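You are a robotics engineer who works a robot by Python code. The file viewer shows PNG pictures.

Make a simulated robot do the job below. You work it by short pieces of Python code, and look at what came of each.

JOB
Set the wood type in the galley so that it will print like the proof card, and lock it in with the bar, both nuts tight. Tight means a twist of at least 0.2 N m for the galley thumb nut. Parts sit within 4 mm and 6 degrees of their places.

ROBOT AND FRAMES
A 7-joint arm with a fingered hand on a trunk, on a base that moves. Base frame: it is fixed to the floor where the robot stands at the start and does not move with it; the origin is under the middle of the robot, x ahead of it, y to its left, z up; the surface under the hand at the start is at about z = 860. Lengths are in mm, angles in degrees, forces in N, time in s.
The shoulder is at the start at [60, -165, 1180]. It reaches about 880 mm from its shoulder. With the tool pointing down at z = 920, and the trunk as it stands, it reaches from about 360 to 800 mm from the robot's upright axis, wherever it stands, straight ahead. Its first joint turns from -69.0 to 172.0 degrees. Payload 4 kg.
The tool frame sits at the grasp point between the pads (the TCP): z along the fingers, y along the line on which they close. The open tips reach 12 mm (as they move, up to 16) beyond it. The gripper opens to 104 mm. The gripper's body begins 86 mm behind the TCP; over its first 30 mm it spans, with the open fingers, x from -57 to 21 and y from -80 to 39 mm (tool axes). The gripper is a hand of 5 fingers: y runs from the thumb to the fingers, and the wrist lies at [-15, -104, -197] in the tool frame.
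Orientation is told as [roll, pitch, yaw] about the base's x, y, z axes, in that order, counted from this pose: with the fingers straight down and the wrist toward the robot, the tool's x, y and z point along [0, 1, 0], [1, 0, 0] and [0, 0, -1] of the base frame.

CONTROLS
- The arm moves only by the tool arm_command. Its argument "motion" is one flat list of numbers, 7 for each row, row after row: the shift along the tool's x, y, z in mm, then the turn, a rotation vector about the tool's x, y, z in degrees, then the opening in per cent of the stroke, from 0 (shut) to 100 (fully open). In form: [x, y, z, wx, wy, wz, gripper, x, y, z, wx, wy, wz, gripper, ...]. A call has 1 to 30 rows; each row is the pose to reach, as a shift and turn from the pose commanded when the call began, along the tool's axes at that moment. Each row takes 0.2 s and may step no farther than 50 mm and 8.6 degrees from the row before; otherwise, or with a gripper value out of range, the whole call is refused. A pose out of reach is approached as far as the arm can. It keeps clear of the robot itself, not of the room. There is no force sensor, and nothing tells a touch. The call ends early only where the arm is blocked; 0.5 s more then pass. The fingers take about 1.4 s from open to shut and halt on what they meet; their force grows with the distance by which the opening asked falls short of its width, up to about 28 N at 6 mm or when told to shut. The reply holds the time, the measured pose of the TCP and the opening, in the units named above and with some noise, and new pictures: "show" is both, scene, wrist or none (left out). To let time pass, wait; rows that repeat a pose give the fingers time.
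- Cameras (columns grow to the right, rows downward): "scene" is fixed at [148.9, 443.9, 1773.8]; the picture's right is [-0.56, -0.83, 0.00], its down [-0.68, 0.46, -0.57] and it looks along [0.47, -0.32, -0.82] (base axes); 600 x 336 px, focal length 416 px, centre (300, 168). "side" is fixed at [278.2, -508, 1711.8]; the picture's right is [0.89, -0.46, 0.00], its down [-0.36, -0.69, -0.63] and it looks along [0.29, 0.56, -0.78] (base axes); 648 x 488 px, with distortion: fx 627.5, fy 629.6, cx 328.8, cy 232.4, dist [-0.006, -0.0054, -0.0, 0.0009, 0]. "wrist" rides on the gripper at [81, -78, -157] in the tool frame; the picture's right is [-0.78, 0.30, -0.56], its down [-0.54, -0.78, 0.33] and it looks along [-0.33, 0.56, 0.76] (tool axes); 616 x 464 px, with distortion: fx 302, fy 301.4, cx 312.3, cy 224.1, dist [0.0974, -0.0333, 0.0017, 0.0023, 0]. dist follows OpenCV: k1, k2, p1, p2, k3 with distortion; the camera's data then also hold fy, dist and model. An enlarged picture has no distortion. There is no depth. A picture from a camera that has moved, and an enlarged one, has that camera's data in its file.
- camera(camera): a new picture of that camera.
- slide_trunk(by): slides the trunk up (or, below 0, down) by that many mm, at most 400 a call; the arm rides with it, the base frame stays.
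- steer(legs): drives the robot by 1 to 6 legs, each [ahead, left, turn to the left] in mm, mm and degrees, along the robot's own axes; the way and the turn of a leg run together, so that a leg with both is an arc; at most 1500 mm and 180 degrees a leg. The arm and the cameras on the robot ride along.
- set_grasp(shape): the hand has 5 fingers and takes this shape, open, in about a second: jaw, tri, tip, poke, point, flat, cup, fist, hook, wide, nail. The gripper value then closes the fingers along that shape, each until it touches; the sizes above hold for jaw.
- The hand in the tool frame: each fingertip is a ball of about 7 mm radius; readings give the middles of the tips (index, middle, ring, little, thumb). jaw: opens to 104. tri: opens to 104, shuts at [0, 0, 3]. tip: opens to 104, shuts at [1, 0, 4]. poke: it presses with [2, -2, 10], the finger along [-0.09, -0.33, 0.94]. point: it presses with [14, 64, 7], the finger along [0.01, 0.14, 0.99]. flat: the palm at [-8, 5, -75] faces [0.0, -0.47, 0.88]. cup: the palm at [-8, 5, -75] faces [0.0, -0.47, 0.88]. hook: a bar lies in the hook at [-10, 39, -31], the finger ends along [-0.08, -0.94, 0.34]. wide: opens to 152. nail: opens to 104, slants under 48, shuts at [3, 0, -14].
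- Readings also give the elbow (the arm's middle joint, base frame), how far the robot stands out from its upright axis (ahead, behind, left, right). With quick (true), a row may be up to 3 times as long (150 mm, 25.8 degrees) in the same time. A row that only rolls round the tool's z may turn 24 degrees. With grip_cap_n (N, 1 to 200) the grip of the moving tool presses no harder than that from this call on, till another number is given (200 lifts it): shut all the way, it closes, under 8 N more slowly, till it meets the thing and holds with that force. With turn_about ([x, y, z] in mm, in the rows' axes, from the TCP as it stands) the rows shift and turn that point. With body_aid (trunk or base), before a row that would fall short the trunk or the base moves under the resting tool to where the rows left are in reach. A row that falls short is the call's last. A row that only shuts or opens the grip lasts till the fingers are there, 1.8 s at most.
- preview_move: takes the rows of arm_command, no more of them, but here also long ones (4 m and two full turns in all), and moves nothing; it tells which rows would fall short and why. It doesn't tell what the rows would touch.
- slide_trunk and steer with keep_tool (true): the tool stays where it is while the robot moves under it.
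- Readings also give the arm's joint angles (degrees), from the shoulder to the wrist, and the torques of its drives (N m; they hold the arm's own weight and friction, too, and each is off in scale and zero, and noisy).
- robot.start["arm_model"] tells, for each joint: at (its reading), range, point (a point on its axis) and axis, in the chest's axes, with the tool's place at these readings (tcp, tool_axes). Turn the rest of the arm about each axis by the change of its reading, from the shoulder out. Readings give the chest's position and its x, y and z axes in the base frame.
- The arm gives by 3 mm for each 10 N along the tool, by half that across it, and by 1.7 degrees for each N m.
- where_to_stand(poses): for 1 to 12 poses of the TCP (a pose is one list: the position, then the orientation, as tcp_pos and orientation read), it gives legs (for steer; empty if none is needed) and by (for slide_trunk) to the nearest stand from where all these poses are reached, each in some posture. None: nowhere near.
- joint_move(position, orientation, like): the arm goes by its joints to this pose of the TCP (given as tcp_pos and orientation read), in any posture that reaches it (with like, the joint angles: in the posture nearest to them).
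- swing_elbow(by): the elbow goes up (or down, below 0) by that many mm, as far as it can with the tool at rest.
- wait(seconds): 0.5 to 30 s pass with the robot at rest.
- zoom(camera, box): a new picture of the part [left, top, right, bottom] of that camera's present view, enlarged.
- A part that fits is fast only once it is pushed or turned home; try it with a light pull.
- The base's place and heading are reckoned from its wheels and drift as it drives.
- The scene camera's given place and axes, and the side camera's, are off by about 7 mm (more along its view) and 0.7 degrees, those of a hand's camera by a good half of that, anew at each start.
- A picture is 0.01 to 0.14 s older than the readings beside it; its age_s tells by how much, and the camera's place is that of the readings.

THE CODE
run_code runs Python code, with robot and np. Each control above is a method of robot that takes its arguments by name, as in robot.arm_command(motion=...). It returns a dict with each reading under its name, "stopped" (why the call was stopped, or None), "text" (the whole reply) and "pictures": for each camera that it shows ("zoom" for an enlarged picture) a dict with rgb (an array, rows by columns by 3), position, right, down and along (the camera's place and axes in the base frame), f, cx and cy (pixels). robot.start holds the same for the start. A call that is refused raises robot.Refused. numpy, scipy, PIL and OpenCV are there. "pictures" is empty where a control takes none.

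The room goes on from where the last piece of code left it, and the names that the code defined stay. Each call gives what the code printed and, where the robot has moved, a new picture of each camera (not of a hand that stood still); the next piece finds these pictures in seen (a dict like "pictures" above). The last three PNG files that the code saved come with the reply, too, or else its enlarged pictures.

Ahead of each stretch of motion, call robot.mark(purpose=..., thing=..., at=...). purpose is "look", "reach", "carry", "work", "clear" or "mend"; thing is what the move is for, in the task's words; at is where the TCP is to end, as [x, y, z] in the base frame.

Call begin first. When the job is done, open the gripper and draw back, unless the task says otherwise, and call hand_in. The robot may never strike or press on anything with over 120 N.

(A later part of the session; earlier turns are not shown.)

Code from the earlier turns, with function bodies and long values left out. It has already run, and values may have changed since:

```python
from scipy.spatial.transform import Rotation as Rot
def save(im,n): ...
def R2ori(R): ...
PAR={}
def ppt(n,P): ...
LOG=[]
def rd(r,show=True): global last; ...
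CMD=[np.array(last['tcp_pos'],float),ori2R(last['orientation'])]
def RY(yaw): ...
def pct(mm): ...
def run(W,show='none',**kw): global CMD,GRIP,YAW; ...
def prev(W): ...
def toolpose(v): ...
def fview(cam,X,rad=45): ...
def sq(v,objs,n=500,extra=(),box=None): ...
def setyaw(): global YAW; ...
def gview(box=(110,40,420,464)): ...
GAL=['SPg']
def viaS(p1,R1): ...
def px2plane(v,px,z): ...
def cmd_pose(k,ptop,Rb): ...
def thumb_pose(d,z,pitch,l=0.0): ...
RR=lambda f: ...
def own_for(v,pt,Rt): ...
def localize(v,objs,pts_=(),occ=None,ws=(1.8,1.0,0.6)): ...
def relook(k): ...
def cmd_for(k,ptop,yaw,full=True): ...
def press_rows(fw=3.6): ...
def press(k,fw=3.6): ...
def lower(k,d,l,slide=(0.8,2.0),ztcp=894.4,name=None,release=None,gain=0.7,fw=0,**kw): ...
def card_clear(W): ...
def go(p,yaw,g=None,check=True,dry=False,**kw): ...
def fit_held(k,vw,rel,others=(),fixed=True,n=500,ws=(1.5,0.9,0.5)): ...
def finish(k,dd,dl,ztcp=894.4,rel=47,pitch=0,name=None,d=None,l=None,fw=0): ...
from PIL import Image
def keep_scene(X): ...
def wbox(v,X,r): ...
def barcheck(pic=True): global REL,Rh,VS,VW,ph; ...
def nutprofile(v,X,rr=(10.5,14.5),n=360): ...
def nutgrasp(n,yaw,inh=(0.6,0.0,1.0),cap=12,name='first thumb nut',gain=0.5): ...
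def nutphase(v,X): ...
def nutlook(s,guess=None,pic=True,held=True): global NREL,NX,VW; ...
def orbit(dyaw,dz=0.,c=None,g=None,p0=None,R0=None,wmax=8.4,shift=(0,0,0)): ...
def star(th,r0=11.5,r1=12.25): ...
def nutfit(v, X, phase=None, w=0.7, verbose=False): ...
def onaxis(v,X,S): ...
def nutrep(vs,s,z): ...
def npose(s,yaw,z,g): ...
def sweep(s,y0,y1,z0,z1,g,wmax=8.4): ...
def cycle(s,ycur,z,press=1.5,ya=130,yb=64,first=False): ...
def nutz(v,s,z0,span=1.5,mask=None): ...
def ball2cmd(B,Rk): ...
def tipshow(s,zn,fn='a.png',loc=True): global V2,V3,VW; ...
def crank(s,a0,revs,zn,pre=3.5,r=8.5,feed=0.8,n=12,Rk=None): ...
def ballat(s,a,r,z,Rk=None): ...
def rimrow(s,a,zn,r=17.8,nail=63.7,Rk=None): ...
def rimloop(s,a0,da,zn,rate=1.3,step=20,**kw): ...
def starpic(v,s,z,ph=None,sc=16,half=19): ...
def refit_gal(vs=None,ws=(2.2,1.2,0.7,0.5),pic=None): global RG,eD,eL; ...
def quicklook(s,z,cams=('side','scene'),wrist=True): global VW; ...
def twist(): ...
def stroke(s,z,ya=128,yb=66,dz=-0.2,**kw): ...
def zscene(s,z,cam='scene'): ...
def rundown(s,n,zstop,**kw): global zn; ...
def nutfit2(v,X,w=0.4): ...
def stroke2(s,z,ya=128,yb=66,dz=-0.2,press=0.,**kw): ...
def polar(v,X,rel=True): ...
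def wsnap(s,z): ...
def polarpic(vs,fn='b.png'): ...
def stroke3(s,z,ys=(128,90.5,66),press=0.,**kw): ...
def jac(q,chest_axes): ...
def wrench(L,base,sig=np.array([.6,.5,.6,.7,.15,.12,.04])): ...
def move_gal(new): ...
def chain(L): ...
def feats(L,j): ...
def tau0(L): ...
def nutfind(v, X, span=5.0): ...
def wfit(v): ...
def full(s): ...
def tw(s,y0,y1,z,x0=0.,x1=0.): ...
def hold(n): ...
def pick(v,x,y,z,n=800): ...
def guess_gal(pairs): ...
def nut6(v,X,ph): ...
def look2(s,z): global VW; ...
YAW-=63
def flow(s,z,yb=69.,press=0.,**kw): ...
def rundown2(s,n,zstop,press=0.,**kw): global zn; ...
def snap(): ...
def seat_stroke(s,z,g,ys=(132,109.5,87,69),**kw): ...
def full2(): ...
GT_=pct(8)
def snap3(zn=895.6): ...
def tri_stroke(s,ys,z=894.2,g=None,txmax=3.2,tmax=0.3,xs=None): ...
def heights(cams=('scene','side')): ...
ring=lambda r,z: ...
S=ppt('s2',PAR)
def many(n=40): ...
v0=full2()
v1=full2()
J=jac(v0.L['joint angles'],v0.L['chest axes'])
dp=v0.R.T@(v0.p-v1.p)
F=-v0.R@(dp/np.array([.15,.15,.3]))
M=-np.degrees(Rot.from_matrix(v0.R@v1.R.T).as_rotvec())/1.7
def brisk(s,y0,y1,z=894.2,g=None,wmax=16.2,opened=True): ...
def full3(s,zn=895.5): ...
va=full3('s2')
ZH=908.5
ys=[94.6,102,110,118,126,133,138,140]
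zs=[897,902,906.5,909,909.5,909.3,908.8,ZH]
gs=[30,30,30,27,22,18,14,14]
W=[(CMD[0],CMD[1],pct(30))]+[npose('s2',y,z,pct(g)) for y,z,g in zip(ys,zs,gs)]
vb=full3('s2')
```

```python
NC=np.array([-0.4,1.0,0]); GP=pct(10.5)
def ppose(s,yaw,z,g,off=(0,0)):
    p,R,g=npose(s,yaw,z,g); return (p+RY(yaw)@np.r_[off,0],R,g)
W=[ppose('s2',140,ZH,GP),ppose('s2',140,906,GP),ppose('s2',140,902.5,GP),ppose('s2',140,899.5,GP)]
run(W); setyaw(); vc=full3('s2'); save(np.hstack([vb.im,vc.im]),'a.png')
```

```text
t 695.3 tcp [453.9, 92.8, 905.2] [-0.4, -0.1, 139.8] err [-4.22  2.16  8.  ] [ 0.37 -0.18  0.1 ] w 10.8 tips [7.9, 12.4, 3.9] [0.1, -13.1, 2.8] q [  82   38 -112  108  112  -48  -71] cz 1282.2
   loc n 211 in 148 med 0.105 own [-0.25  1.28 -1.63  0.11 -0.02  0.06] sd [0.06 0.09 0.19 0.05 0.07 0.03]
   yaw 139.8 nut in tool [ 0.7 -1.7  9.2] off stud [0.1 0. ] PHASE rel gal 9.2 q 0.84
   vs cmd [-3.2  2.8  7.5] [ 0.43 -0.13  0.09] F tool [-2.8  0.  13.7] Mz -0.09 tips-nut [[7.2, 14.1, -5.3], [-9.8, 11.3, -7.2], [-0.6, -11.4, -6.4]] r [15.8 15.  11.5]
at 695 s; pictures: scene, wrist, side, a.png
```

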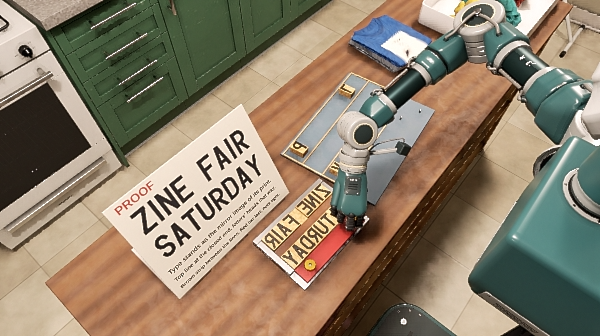

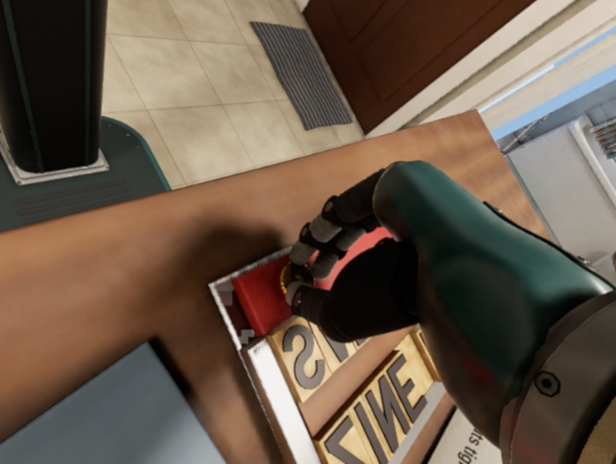

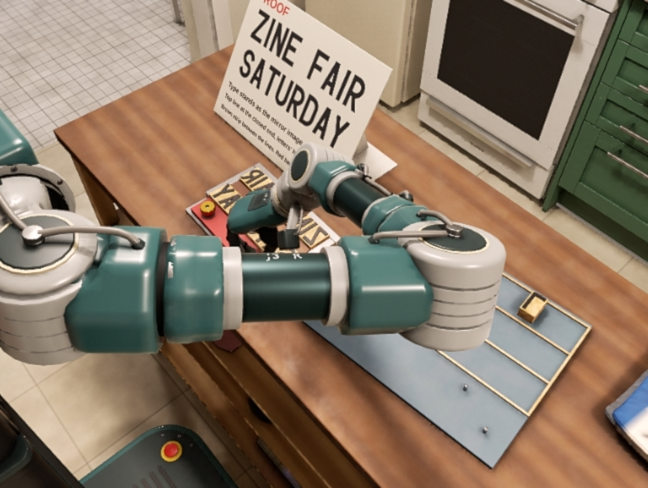

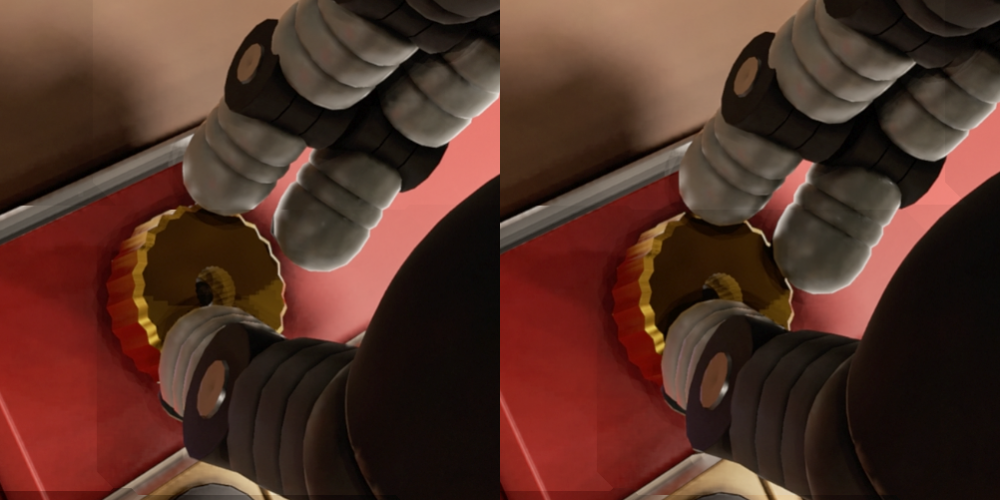

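```python
W=[ppose('s2',140,898,GP,(0.3,-2.5)),ppose('s2',140,894.5,GP,(0.6,-4.0)),ppose('s2',140,891.5,GP,(0.8,-5.0))]
run(W); setyaw(); vd=full3('s2'); save(np.hstack([vc.im,vd.im]),'a.png')
```

```text
t 696.3 tcp [455.3, 91.4, 905.4] [-1.0, -0.7, 140.0] err [-6.14  4.58 16.2 ] [ 1.22 -0.11  0.29] w 12.2 tips [7.9, 12.4, 3.9] [-0.4, -10.6, 2.6] q [  81   38 -111  108  113  -48  -73] cz 1283.5
   loc n 210 in 140 med 0.134 own [ 0.71  1.43 -0.68  0.05  0.02 -0.05] sd [0.07 0.1  0.21 0.06 0.07 0.03]
   yaw 139.9 nut in tool [ 0.7 -0.3  8.9] off stud [0.1 0.1] PHASE rel gal 9.8 q 0.84
   vs cmd [-5.5  5.7 15.2] [ 1.04 -0.08  0.21] F tool [-2.  -6.5 26.3] Mz -0.1 tips-nut [[7.2, 12.7, -5.0], [-9.5, 12.3, -6.5], [-1.1, -10.3, -6.3]] r [14.6 15.6 10.3]
at 696 s; pictures: scene, wrist, side, a.png
```

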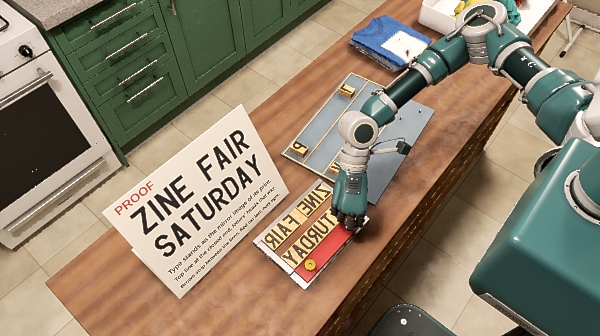

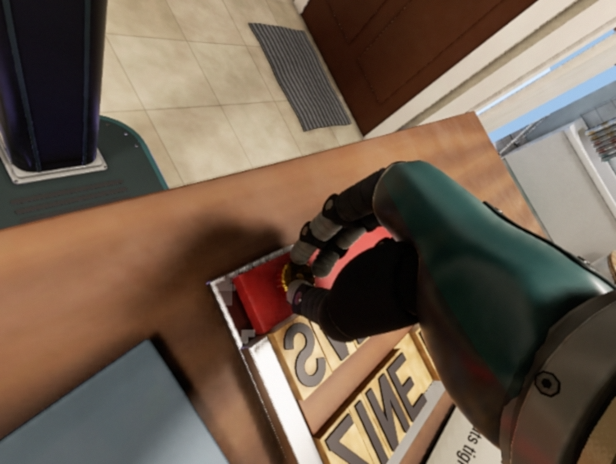

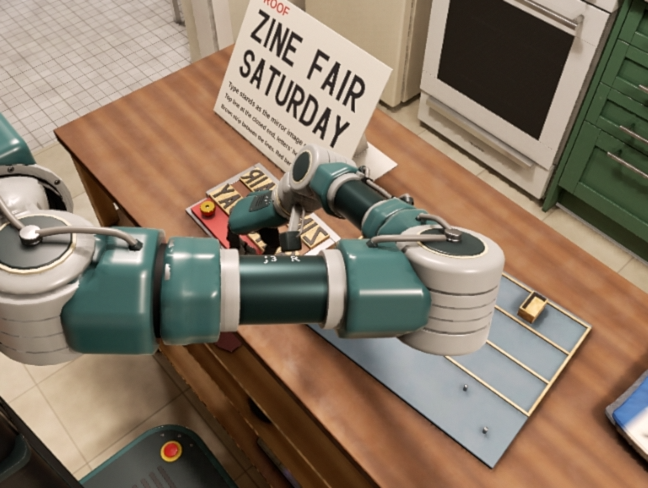

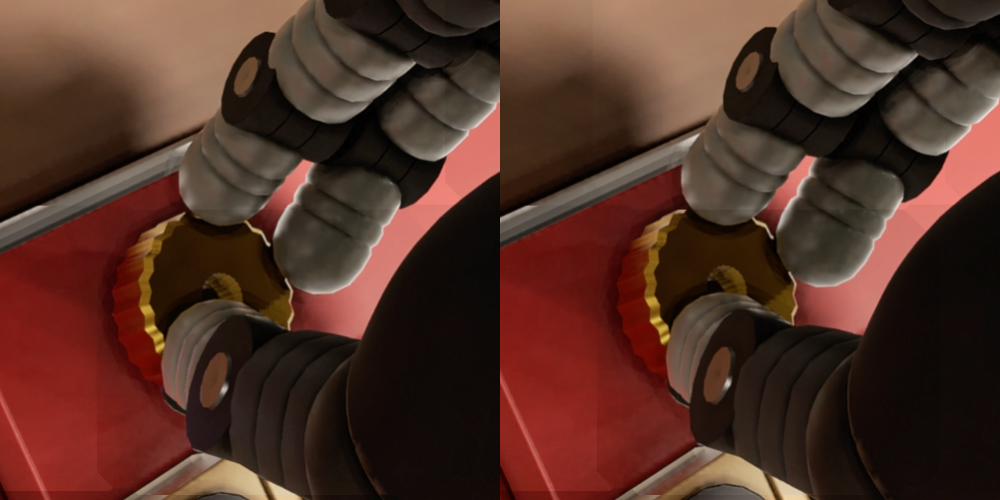

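```python
W=[ppose('s2',132,889.5,GP,(0.8,-5.6)),ppose('s2',124,887.5,GP,(0.6,-6.2)),ppose('s2',116,886.5,GP,(0.4,-6.5))]
run(W); setyaw(); ve=full3('s2'); save(np.hstack([vd.im,ve.im]),'a.png')
```

```text
t 697.3 tcp [451.4, 92.1, 905.7] [-0.9, -1.4, 116.7] err [-8.78  7.67 21.45] [ 1.65 -0.19  0.99] w 10.9 tips [7.9, 12.4, 3.9] [-4.9, -13.1, 2.2] q [  85   43 -118  116   98  -31  -43] cz 1278.6
   loc n 200 in 142 med 0.092 own [ 1.34  1.13 -1.33  0.03  0.01 -0.02] sd [0.06 0.05 0.13 0.05 0.05 0.03]
   yaw 116.7 nut in tool [-2.2 -2.   9.7] off stud [-0.2  0.2] PHASE rel gal 8.8 q 0.9
   vs cmd [-7.6  8.1 21. ] [ 1.82 -0.15  0.99] F tool [-6.6 -9.4 35.9] Mz -0.47 tips-nut [[10.1, 14.4, -5.8], [-6.6, 13.8, -7.7], [-2.7, -11.1, -7.5]] r [17.5 15.3 11.5]
at 697 s; pictures: scene, wrist, side, a.png
```

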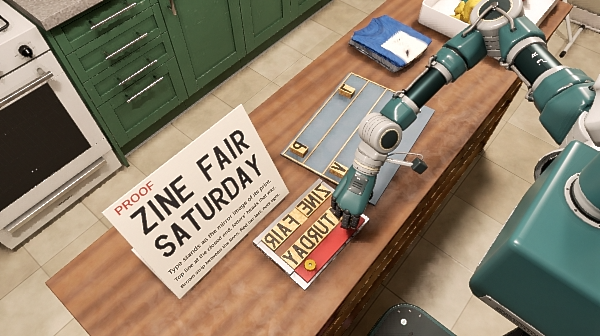

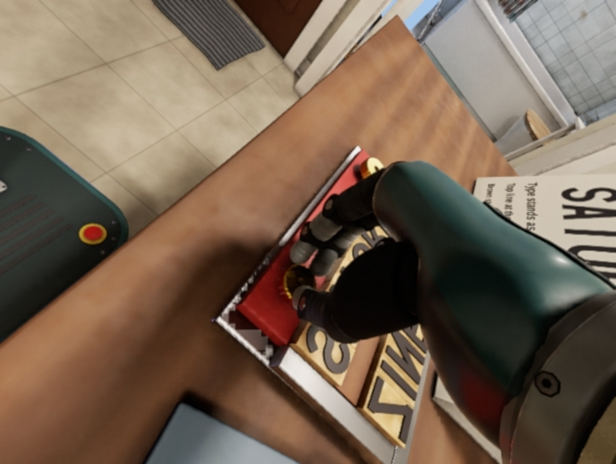

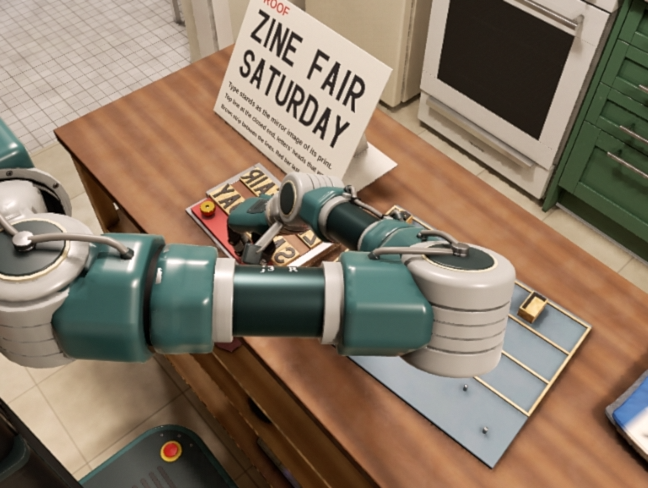

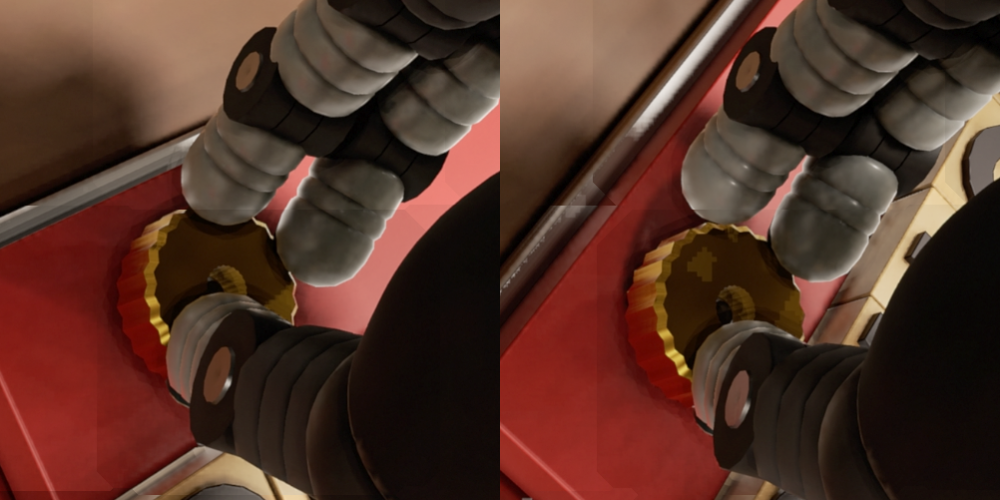

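```python
W=[ppose('s2',109,886.5,GP,(-0.8,-7.6)),ppose('s2',102,886.5,GP,(-1.8,-8.4))]
run(W); setyaw(); vf=full3('s2'); save(np.hstack([ve.im,vf.im]),'a.png')
```

```text
t 698.3 tcp [449.6, 89.7, 905.4] [-0.6, -2.0, 102.7] err [-11.34   7.15  21.1 ] [ 2.08 -0.16  0.99] w 10.6 tips [7.9, 12.4, 3.9] [1.9, -14.7, 4.1] q [  86   45 -122  122   74  -24  -10] cz 1277.1
   loc n 201 in 137 med 0.09 own [ 1.3   2.09 -1.13 -0.05 -0.08  0.05] sd [0.07 0.04 0.16 0.04 0.05 0.02]
   yaw 102.8 nut in tool [-5.5 -1.2 10.1] off stud [-0.2  0.2] PHASE rel gal 9.3 q 0.67
   vs cmd [-11.2   9.1  21.3] [ 2.12 -0.26  1.12] F tool [-13.8  -5.   41.7] Mz -0.71 tips-nut [[13.4, 13.6, -6.2], [-4.5, 13.9, -7.8], [7.4, -13.5, -6.0]] r [19.1 14.6 15.4]
at 698 s; pictures: scene, wrist, side, a.png
```

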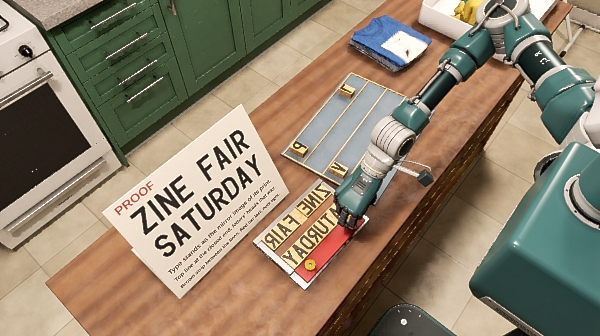

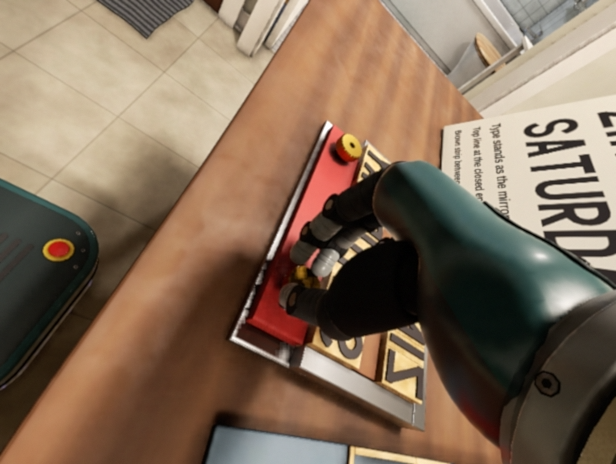

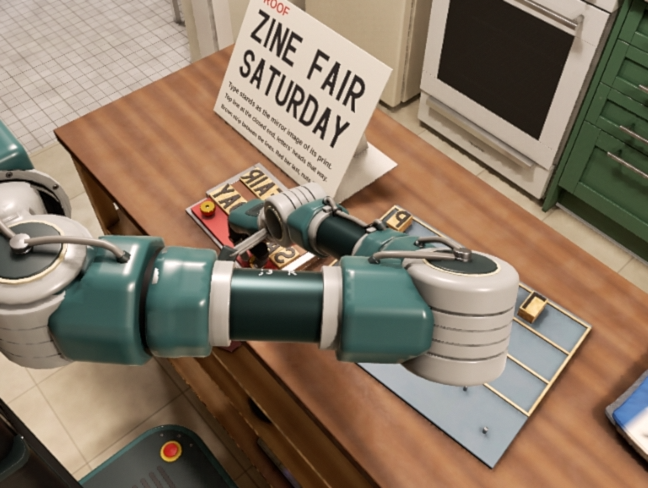

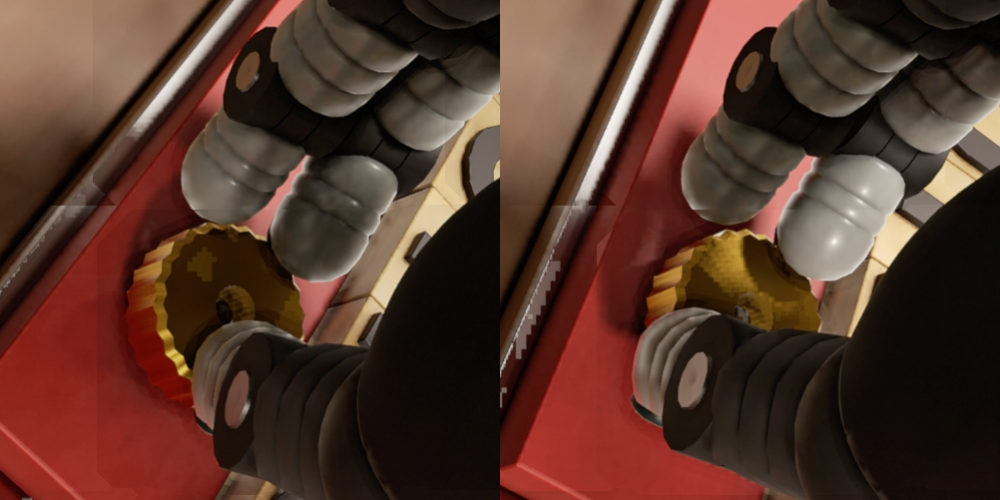

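```python
def rimtorque(v,k=1):
    c=v.t[k,:2]; c=c*min(1,12.8/np.linalg.norm(c)); r=v.R@np.r_[c+v.c[:2],v.c[2]]/1000
    L=v.L; J=jac(L['joint angles'],L['chest axes']); K=np.array([[0,-r[2],r[1]],[r[2],0,-r[0]],[-r[1],r[0],0]])
    A=J[:,:3]+J[:,3:]@K; sig=np.array([.6,.5,.6,.7,.2,.2,.05]); d=np.array(L['joint torques'])-tau0(L)
    F=np.linalg.lstsq(A/sig[:,None],d/sig,rcond=None)[0]; Ft=v.R.T@F
    print('   one-contact F tool',Ft.round(1),'resid',(d-A@F).round(2),'torque on nut',round((c[0]*Ft[1]-c[1]*Ft[0])/1000,3),'radial in',round(-(c@Ft[:2])/np.linalg.norm(c),1))
    return Ft
rimtorque(vf)
W=[ppose('s2',102,886.3,GP,(-3.4,-9.6)),ppose('s2',102,886.0,GP,(-5.0,-10.8))]
run(W); setyaw(); vg=full3('s2'); rimtorque(vg); save(np.hstack([vf.im,vg.im]),'a.png')
```

```text
one-contact F tool [-12.6  -4.7  38.7] resid [ 0.28 -0.05  0.09 -3.6   0.36  0.13  0.21] torque on nut 0.172 radial in 0.6
t 699.2 tcp [449.9, 89.3, 906.5] [-0.6, -2.5, 102.7] err [-14.67   8.43  22.7 ] [ 2.57 -0.06  0.99] w 11.7 tips [7.9, 12.4, 3.9] [-1.3, -11.8, 3.1] q [  87   45 -122  121   76  -24  -12] cz 1277.4
   loc n 207 in 138 med 0.088 own [-0.2   0.6  -1.11 -0.04 -0.09  0.  ] sd [0.06 0.04 0.15 0.04 0.05 0.02]
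   yaw 102.8 nut in tool [-4.3  0.4 10.6] off stud [-0.2  0.2] PHASE rel gal 9.1 q 0.66
   vs cmd [-13.3   9.4  22.2] [ 2.45 -0.1   1.07] F tool [-19.1  -6.2  44.6] Mz -0.75 tips-nut [[12.2, 12.0, -6.7], [-3.9, 13.6, -6.8], [3.0, -12.2, -7.5]] r [17.1 14.2 12.5]
   one-contact F tool [-17.6  -5.4  41.6] resid [ 0.87 -0.41 -0.35 -4.86  0.72  0.12  0.24] torque on nut 0.236 radial in 0.3
at 699 s; pictures: scene, wrist, side, a.png
```

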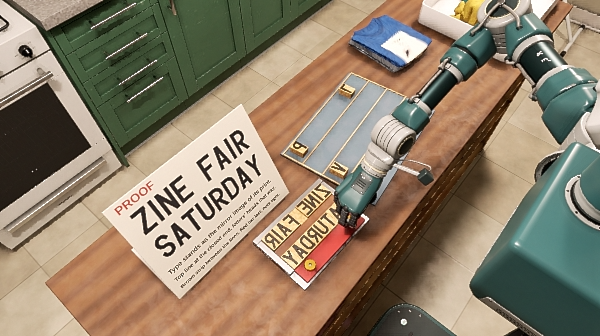

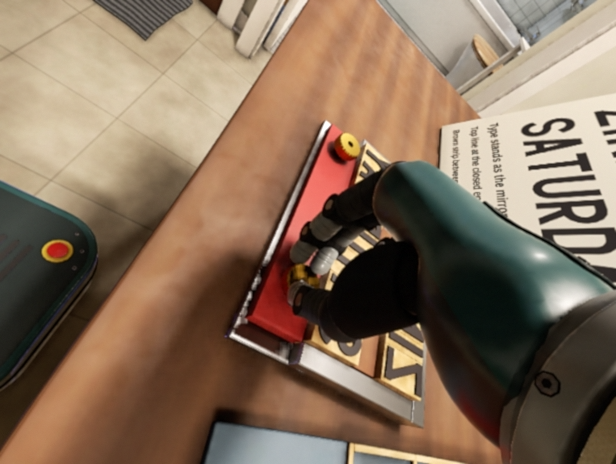

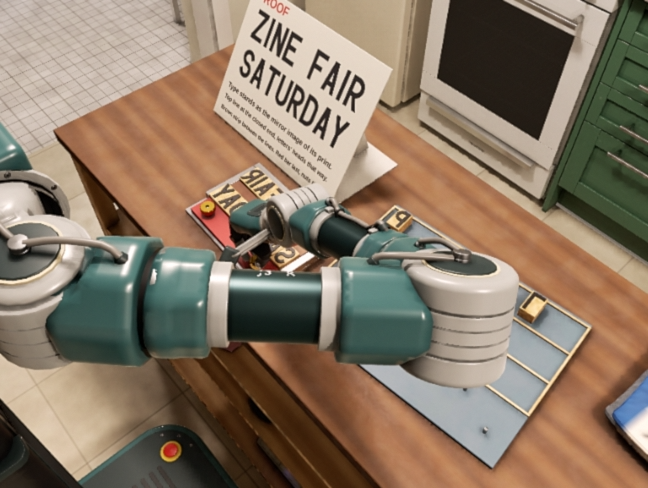

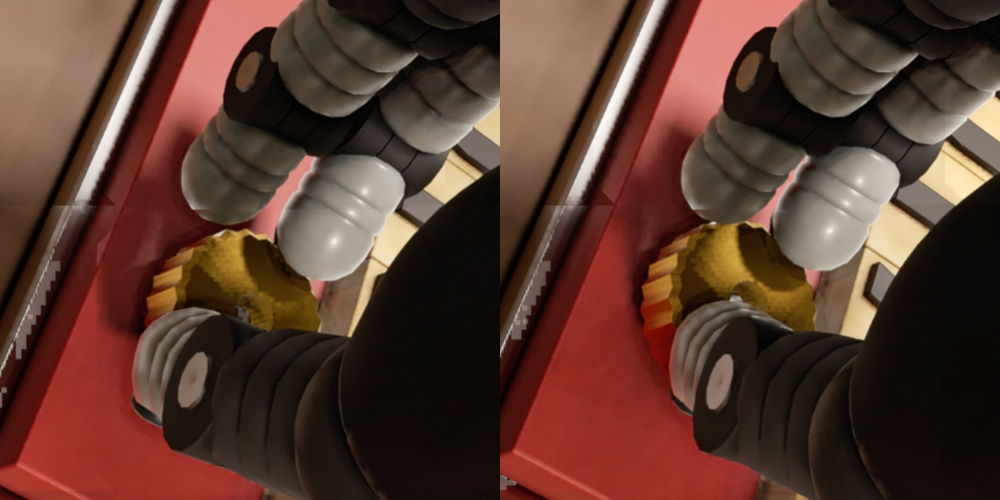

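```python
W=[ppose('s2',102,885.3,GP,(-6.6,-12.0)),ppose('s2',102,884.5,GP,(-8.0,-13.0))]
run(W); setyaw(); vh=full3('s2'); rimtorque(vh); save(np.hstack([vg.im,vh.im]),'a.png')
```

```text
t 700.2 tcp [450.4, 89.1, 906.4] [-0.5, -2.6, 102.9] err [-17.56   9.76  24.1 ] [2.65 0.07 1.19] w 12.9 tips [7.9, 12.4, 3.9] [0.2, -13.6, 2.8] q [  87   45 -122  121   78  -23  -14] cz 1277.1
   loc n 206 in 135 med 0.095 own [-0.36  1.22  0.42 -0.06 -0.05  0.01] sd [0.06 0.04 0.15 0.04 0.05 0.02]
   yaw 103.0 nut in tool [-4.   0.6 10.5] off stud [-0.2  0.1] PHASE rel gal 8.9 q 0.77
   vs cmd [-16.2  10.7  23.7] [2.61 0.13 1.24] F tool [-24.4  -6.5  49.1] Mz -0.81 tips-nut [[11.9, 11.8, -6.6], [-4.2, 13.4, -6.7], [4.2, -14.2, -7.7]] r [16.8 14.1 14.8]
   one-contact F tool [-23.1  -5.1  46.4] resid [ 1.02 -0.76 -0.13 -5.59  0.88  0.02  0.25] torque on nut 0.302 radial in -2.0
at 700 s; pictures: scene, wrist, side, a.png
```

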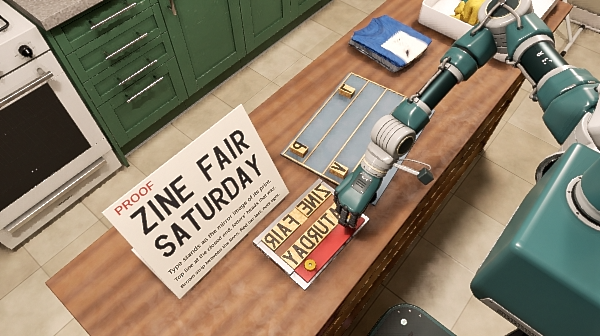

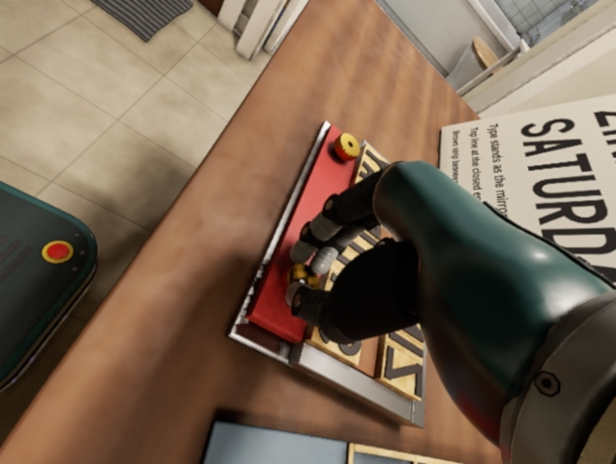

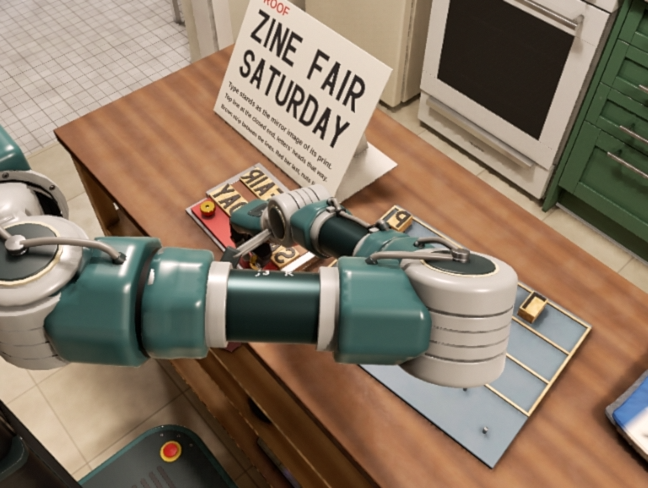

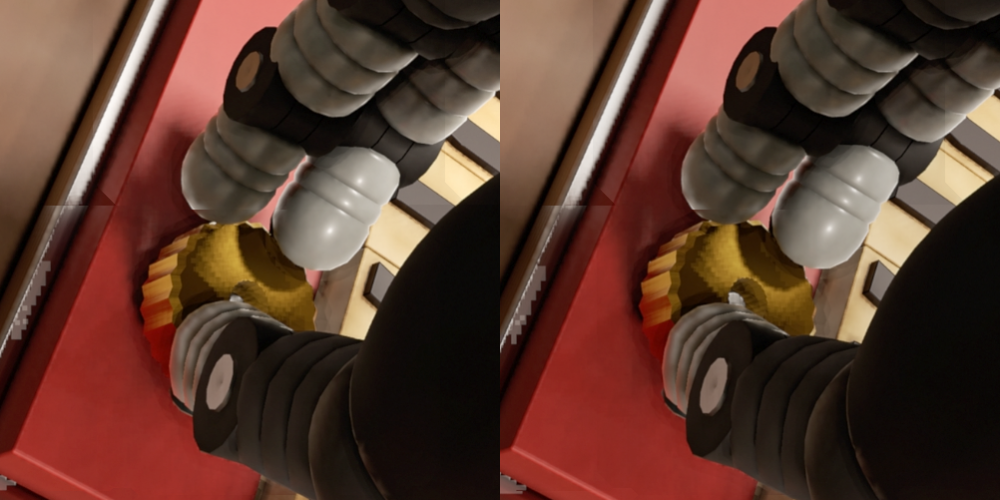

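```python
for nm,v in zip('b c d e f g h'.split(),(vb,vc,vd,ve,vf,vg,vh)):
    L=v.L; J=jac(L['joint angles'],L['chest axes']); d=np.array(L['joint torques'])-tau0(L); sig=np.array([.6,.5,.6,.7,.15,.12,.04])
    sg=np.sqrt(sig**2+(0.07*d)**2); A=J/sg[:,None]; w=np.linalg.lstsq(A,d/sg,rcond=None)[0]; sd=np.sqrt(np.diag(np.linalg.inv(A.T@A)))
    print(nm,L['t'],'chest',L['chest position'],np.round(np.degrees(Rot.from_matrix(np.array(L['chest axes']).T).as_euler('xyz')),2),L['robot x, y, heading'],'elbow',L['elbow'])
    print('    d',d.round(2),'raw',L['joint torques'],'\n    w',w.round(2),'sd',sd.round(2),'res',(d-J@w).round(2))
print(J.round(3))
z=robot.zoom(camera='side',box=[170,150,370,300]); Image.fromarray(z['pictures']['zoom']['rgb']).save('a.png')
z=robot.zoom(camera='scene',box=[290,130,450,260]); Image.fromarray(z['pictures']['zoom']['rgb']).save('b.png')
z=robot.zoom(camera='wrist',box=[220,160,420,350]); Image.fromarray(z['pictures']['zoom']['rgb']).save('c.png')
```

```text
b 694.0 chest [109.9, 4.3, 1280.1] [ 0.12  0.14 14.74] [103.3, 8.4, 14.9] elbow [522.9, -256.8, 1233.3]
    d [-0.2  -0.18  0.01 -0.64  0.01 -0.04  0.05] raw [9.82, 0.58, 5.25, 2.54, 0.39, 0.25, 0.21] 
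    w [ 1.92  1.67 -1.37 -0.32  0.5   0.23] sd [2.27 1.88 1.67 0.35 0.6  0.29] res [-0.08  0.02  0.1  -0.   -0.   -0.    0.  ]
c 695.3 chest [108.2, 3.5, 1282.2] [ 0.15  0.04 14.73] [103.3, 8.4, 14.9] elbow [521.2, -254.2, 1232.4]
    d [-3.07 -0.53 -3.12 -3.51 -1.29  0.24 -0.12] raw [6.99, 0.23, 2.1, -0.3, -0.91, 0.53, 0.04] 
    w [  5.37   6.13 -15.55  -0.76   0.87   0.48] sd [2.41 1.93 1.79 0.36 0.65 0.3 ] res [ 0.06 -0.01 -0.08  0.    0.    0.   -0.  ]
d 696.3 chest [105.8, 2.6, 1283.5] [ 0.1  -0.06 14.77] [103.3, 8.5, 15.0] elbow [522.0, -258.1, 1229.6]
    d [-5.93  1.98 -7.43 -8.79 -3.06 -0.63 -0.26] raw [4.08, 2.78, -2.21, -5.54, -2.67, -0.33, -0.1] 
    w [ 15.6    5.1  -31.13  -1.22   2.46   1.18] sd [3.07 2.15 2.16 0.4  0.85 0.37] res [-0.06  0.01  0.09 -0.   -0.01 -0.    0.  ]
e 697.3 chest [103.3, 4.2, 1278.6] [ 0.06 -0.14 14.76] [103.3, 8.5, 15.0] elbow [509.2, -284.6, 1246.6]
    d [ -6.72   3.3  -11.23 -13.2   -2.6   -2.89  -0.25] raw [2.84, 4.01, -6.27, -9.36, -2.41, -2.32, -0.09] 
    w [ 21.07   3.49 -40.18  -1.16   2.89   1.31] sd [3.75 2.38 2.68 0.47 1.01 0.56] res [ 0.46 -0.09 -0.96  0.    0.03  0.04 -0.  ]
f 698.3 chest [103.2, 4.0, 1277.1] [ 0.05 -0.17 14.76] [103.3, 8.4, 15.0] elbow [507.9, -294.2, 1252.4]
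    d [ -6.7    3.8  -10.43 -16.01  -1.79  -4.7   -0.35] raw [2.61, 4.42, -5.73, -11.7, -1.79, -3.96, -0.19] 
    w [ 25.11   4.53 -43.97  -0.83   3.03   1.3 ] sd [4.11 2.6  3.05 0.56 1.05 0.66] res [ 0.11 -0.03 -0.21  0.   -0.    0.02  0.  ]
g 699.2 chest [101.5, 3.6, 1277.4] [ 0.03 -0.23 14.76] [103.2, 8.4, 15.0] elbow [505.6, -296.4, 1250.6]
    d [ -5.11   4.43 -10.62 -20.16  -2.19  -4.8   -0.53] raw [4.21, 5.05, -5.91, -15.88, -2.18, -4.06, -0.37] 
    w [ 36.68   7.13 -47.75  -1.2    4.9    2.52] sd [4.88 2.84 3.37 0.56 1.23 0.77] res [ 0.4  -0.13 -0.93  0.   -0.    0.09  0.  ]
h 700.2 chest [100.9, 4.1, 1277.1] [ 0.02 -0.29 14.76] [103.2, 8.4, 15.0] elbow [506.9, -295.0, 1250.4]
    d [ -4.49   4.83 -10.47 -23.94  -2.78  -4.88  -0.7 ] raw [4.87, 5.45, -5.75, -19.71, -2.75, -4.14, -0.54] 
    w [ 45.4   10.71 -53.18  -1.56   5.92   3.17] sd [5.65 3.08 3.72 0.57 1.43 0.89] res [ 0.38 -0.14 -0.93  0.    0.    0.1   0.  ]
[[ 0.36  0.1   0.3   0.26 -0.97  0.  ]
 [ 0.23 -0.27 -0.01 -0.04 -0.01 -1.  ]
 [ 0.2   0.31  0.33  0.86 -0.51 -0.03]
 [-0.48  0.07  0.14  0.31  0.47  0.83]
 [-0.12 -0.    0.02 -0.1   0.88 -0.47]
 [ 0.01  0.2   0.11  0.99  0.03 -0.15]
 [-0.04  0.    0.01 -0.13  0.62 -0.77]]
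at 700 s; pictures: a.png, b.png, c.png
```

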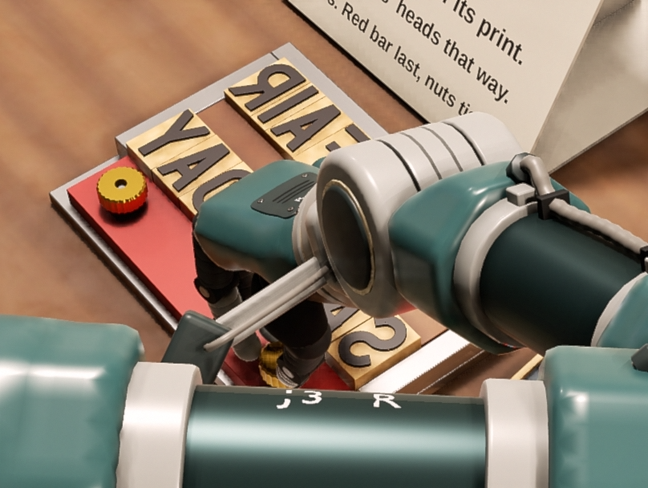

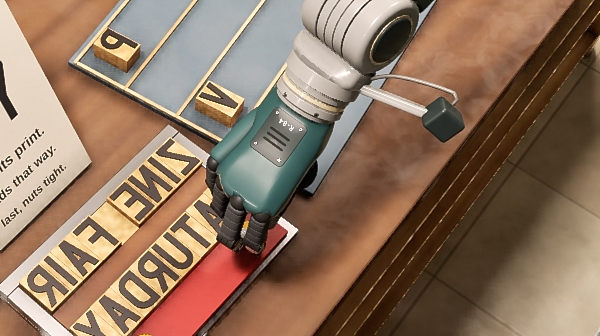

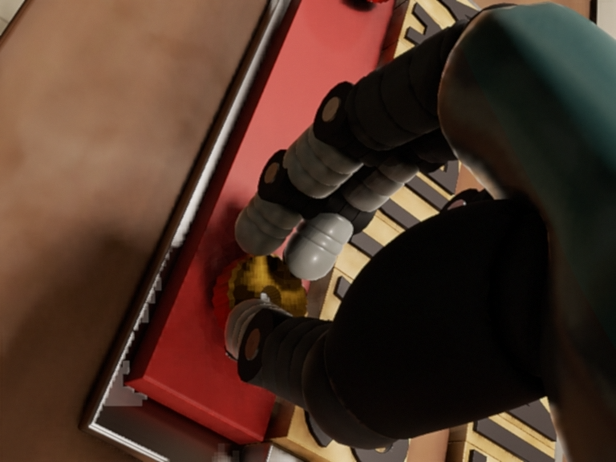

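```python
vs=refit_gal()
Sx=ppt('s1',PAR)
for c in ('scene','side'):
    v=fview(c,np.r_[Sx[:2],895.5],18); X,ph,q=nutfind(v,np.r_[Sx[:2],895.5],1.0)
    print('s1',c,np.round(onaxis(v,X,Sx),2),'q',round(q,2),'phase rel',round((ph-PAR['gyaw'])%15,1))
```

```text
galley 563.37 193.63 12.93 n 161 in 110 sd [0.02 0.03 0.02] s1 [422.13 238.19 891.58] s2 [455.71  91.92 891.58]
s1 scene [895.5    0.12] q 1.01 phase rel 1.6
s1 side [895.36  -0.16] q 0.99 phase rel 1.4
at 700 s; pictures: 3789_zoom.png, 3790_zoom.png, 3791_zoom.png
```

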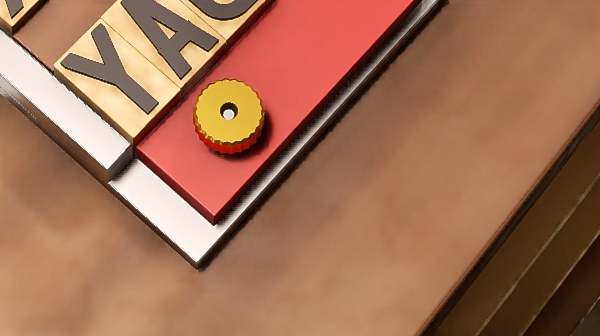

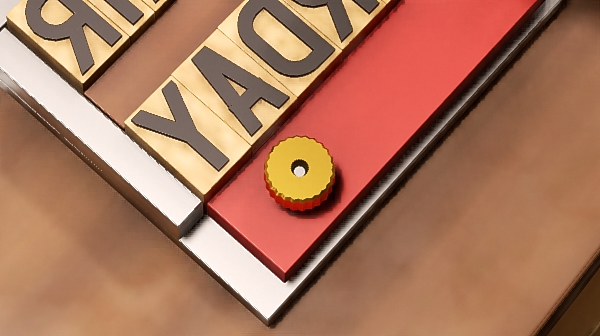

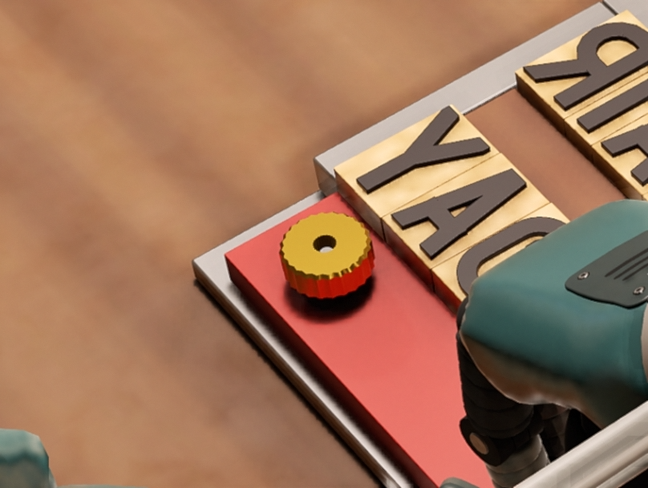

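```python
robot.mark(purpose='clear',thing='second thumb nut',at=[float(S[0]),float(S[1]),916.0])
o0=np.array([-8.0,-13.0]); o1=np.array([3.0,0.4])
W=[ppose('s2',102,884.5+(908.5-884.5)*f,GP,o0+(o1-o0)*f) for f in (0.15,0.4,0.7,1.0)]+[ppose('s2',102,914,GP,o1),ppose('s2',103,918,pct(16),o1)]
run(W); setyaw()
NC=np.array([0.6,1.3,0]); S1=ppt('s1',PAR)
robot.mark(purpose='reach',thing='first thumb nut',at=[float(S1[0]),float(S1[1]),894.0])
pa=CMD[0].copy(); pb=npose('s1',128,914,0)[0]; W=[]
for f in (0.06,0.2,0.4,0.6,0.8,0.94,1.0):
    W.append((pa+(pb-pa)*f+np.array([0,0,6*np.sin(np.pi*f)]),RY(102.7+25*f),pct(16+17*min(1,f*1.6))))
W+=[npose('s1',128,z,pct(33)) for z in (905,897.5,894.2)]
print(card_clear(W),prev(W).split('\n')[0])
run(W); setyaw(); va=full3('s1'); save(va.im,'a.png')
for c in ('scene','side'):
    Sx=ppt('s2',PAR); v=fview(c,np.r_[Sx[:2],895.5],18); X,ph,q=nutfind(v,np.r_[Sx[:2],895.5],1.0)
    print('s2',c,np.round(onaxis(v,X,Sx),2),'q',round(q,2),'phase rel',round((ph-PAR['gyaw'])%15,1))
```

```text
t 702.5 tcp [448.8, 89.3, 916.7] [0.1, -0.1, 103.0] err [-5.73 -0.84  0.91] [0.08 0.12 0.3 ] w 18.2 tips [9.0, 15.1, 3.8] [0.0, -16.3, 2.6] q [  88   45 -121  124   75  -28   -8] cz 1277.1
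[263. 145. 126.] every row is in reach
t 705.7 tcp [422.6, 236.0, 893.6] [-0.1, -0.2, 127.9] err [-3.58 -0.39  1.58] [0.22 0.04 0.2 ] w 33.7 tips [9.4, 22.7, 3.9] [0.1, -23.9, 2.8] q [  81   16 -113   99  102  -35  -42] cz 1281.4
   loc n 184 in 130 med 0.09 own [0.32 0.27 0.78 0.21 0.26 0.3 ] sd [0.04 0.07 0.14 0.06 0.07 0.03]
   yaw 128.1 nut in tool [-0.4  1.5 -1.8] off stud [ 0.  -0.4] PHASE rel gal 2.3 q 1.01
   vs cmd [-3.4 -0.   1.7] [0.53 0.33 0.44] F tool [ 0.  -0.   0.2] Mz 0.03 tips-nut [[9.8, 21.2, 5.7], [-7.1, 21.3, 5.7], [0.5, -25.4, 4.6]] r [23.3 22.5 25.4]
s2 scene [895.57  -0.01] q 0.91 phase rel 9.2
s2 side [895.48   0.38] q 0.32 phase rel 10.3
at 706 s; pictures: scene, wrist, side, a.png
```

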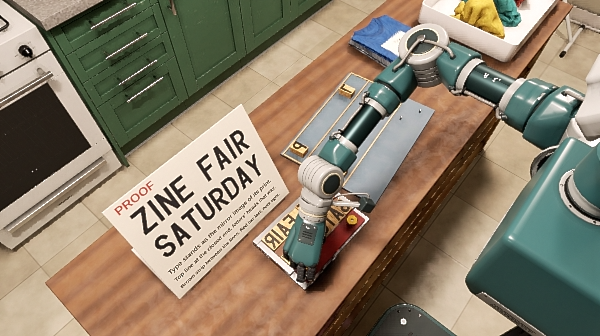

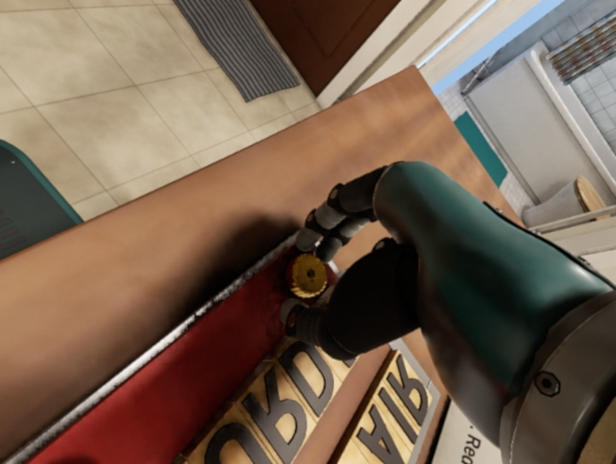

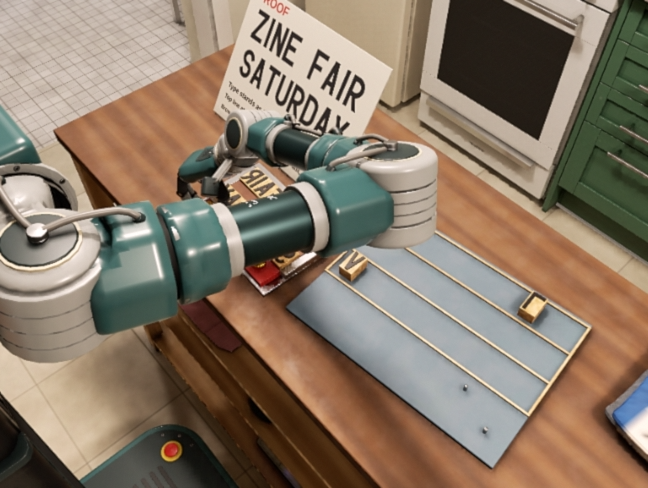

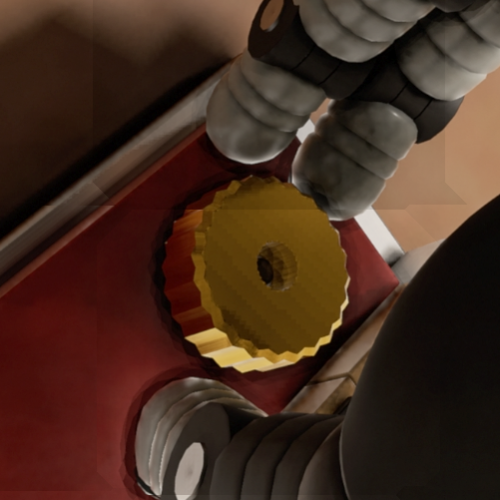

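```python
robot.mark(purpose='work',thing='first thumb nut',at=[float(S1[0]),float(S1[1]),894.0])
NC=np.array([1.0,1.3,0])
run([npose('s1',128,894.2,GT_)]); setyaw(); O1=[full3('s1')]
for a_,b_ in ((128,112),(112,104),(104,96),(96,89)):
    run(sweep('s1',a_,b_,894.2,894.2,GT_)); setyaw(); O1.append(full3('s1'))
    print('      nut turned',round((O1[-1].ph[0]-O1[-2].ph[0]+12)%15-12,1))
    if O1[-1].t[2,0]<-7.5: break
save(np.hstack([v.im for v in O1[-4:]]),'a.png')
```

```text
t 707.0 tcp [422.7, 235.7, 893.2] [-0.1, -0.2, 127.9] err [-3.8  -0.93  1.18] [0.22 0.04 0.2 ] w 19.6 tips [9.2, 16.2, 3.5] [-1.4, -16.2, 1.8] q [  81   16 -112   99  102  -36  -42] cz 1281.4
   loc n 192 in 131 med 0.082 own [0.86 0.28 0.41 0.22 0.12 0.31] sd [0.04 0.07 0.13 0.05 0.06 0.03]
   yaw 128.2 nut in tool [ 0.2  1.9 -2.4] off stud [-0.  -0.7] PHASE rel gal 1.7 q 1.07
   vs cmd [-3.  -0.5  1. ] [0.5  0.23 0.54] F tool [-0.6  0.9 -1. ] Mz -0.02 tips-nut [[9.0, 14.3, 5.9], [-9.4, 14.3, 5.8], [-1.6, -18.1, 4.2]] r [16.9 17.1 18.2]
t 707.9 tcp [422.2, 235.7, 893.1] [0.4, -0.2, 112.1] err [-4.08 -0.64  1.04] [0.04 0.45 0.4 ] w 18.4 tips [8.9, 14.6, 2.9] [-4.8, -15.0, 2.6] q [  86   15 -120  105   82  -25   -7] cz 1283.5
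   loc n 187 in 140 med 0.081 own [ 0.64 -0.44  0.84  0.13  0.06  0.64] sd [0.05 0.06 0.13 0.07 0.06 0.03]
   yaw 112.8 nut in tool [-0.5  2.1 -1.6] off stud [-0.  -0.5] PHASE rel gal 1.5 q 1.03
   vs cmd [-3.8 -0.7  1.9] [0.32 0.54 1.13] F tool [-1.9  2.7 -0.3] Mz -0.07 tips-nut [[9.4, 12.5, 4.5], [-8.7, 14.1, 5.0], [-4.3, -17.1, 4.2]] r [15.6 16.6 17.7]
      nut turned -0.2
t 708.7 tcp [422.4, 236.0, 893.6] [0.3, -0.3, 104.2] err [-3.73 -0.22  1.52] [0.22 0.36 0.5 ] w 17.0 tips [8.1, 15.0, 4.5] [-5.5, -15.5, 0.2] q [  83   17 -118  108   65  -28   13] cz 1283.3
   loc n 192 in 142 med 0.082 own [ 0.27 -0.79  1.13  0.52  0.24  0.46] sd [0.06 0.06 0.12 0.07 0.05 0.03]
   yaw 104.6 nut in tool [ 0.1  2.  -1.2] off stud [-0.1 -0.6] PHASE rel gal 1.2 q 1.03
   vs cmd [-3.5 -0.5  2.1] [0.69 0.72 0.94] F tool [ 0.2 -1.4 -1.9] Mz -0.06 tips-nut [[8.0, 13.0, 5.7], [-9.4, 13.7, 4.2], [-5.6, -17.5, 1.4]] r [15.3 16.7 18.3]
      nut turned -0.2
t 709.3 tcp [421.2, 235.7, 893.6] [0.3, -0.3, 96.3] err [-4.76 -0.41  1.5 ] [0.27 0.33 0.6 ] w 17.1 tips [9.0, 14.6, 2.6] [-3.9, -15.0, 1.8] q [  78   19 -113  110   53  -34   26] cz 1283.3
   loc n 173 in 135 med 0.087 own [ 0.37 -0.76  1.39  0.54  0.33  0.29] sd [0.07 0.06 0.12 0.07 0.05 0.03]
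   yaw 96.7 nut in tool [-0.8  2.4 -1.2] off stud [-0.  -0.5] PHASE rel gal 1.3 q 1.03
   vs cmd [-4.4 -1.   2.1] [0.75 0.73 1.03] F tool [-2.2  0.1  1.9] Mz -0.19 tips-nut [[9.8, 12.2, 3.8], [-7.5, 14.9, 4.7], [-3.1, -17.4, 3.0]] r [15.6 16.6 17.7]
      nut turned 0.0
t 709.9 tcp [420.4, 236.1, 893.9] [0.2, -0.3, 89.5] err [-5.38  0.06  1.78] [0.3 0.2 0.8] w 17.1 tips [9.1, 14.5, 2.9] [-3.9, -15.0, 1.8] q [  76   20 -111  113   45  -40   37] cz 1279.6
   loc n 171 in 125 med 0.092 own [ 1.03 -0.3   0.37  0.25  0.32  0.92] sd [0.07 0.06 0.12 0.08 0.05 0.03]
   yaw 90.3 nut in tool [-1.3  2.6 -1.1] off stud [ 0.  -0.4] PHASE rel gal 1.1 q 1.02
   vs cmd [-4.9 -0.9  2.3] [0.64 0.69 1.64] F tool [-4.   0.5  2.1] Mz -0.32 tips-nut [[10.4, 11.9, 4.0], [-7.0, 14.7, 4.6], [-2.6, -17.6, 2.9]] r [15.7 16.3 17.8]
      nut turned -0.2
at 710 s; pictures: scene, wrist, side, a.png
```

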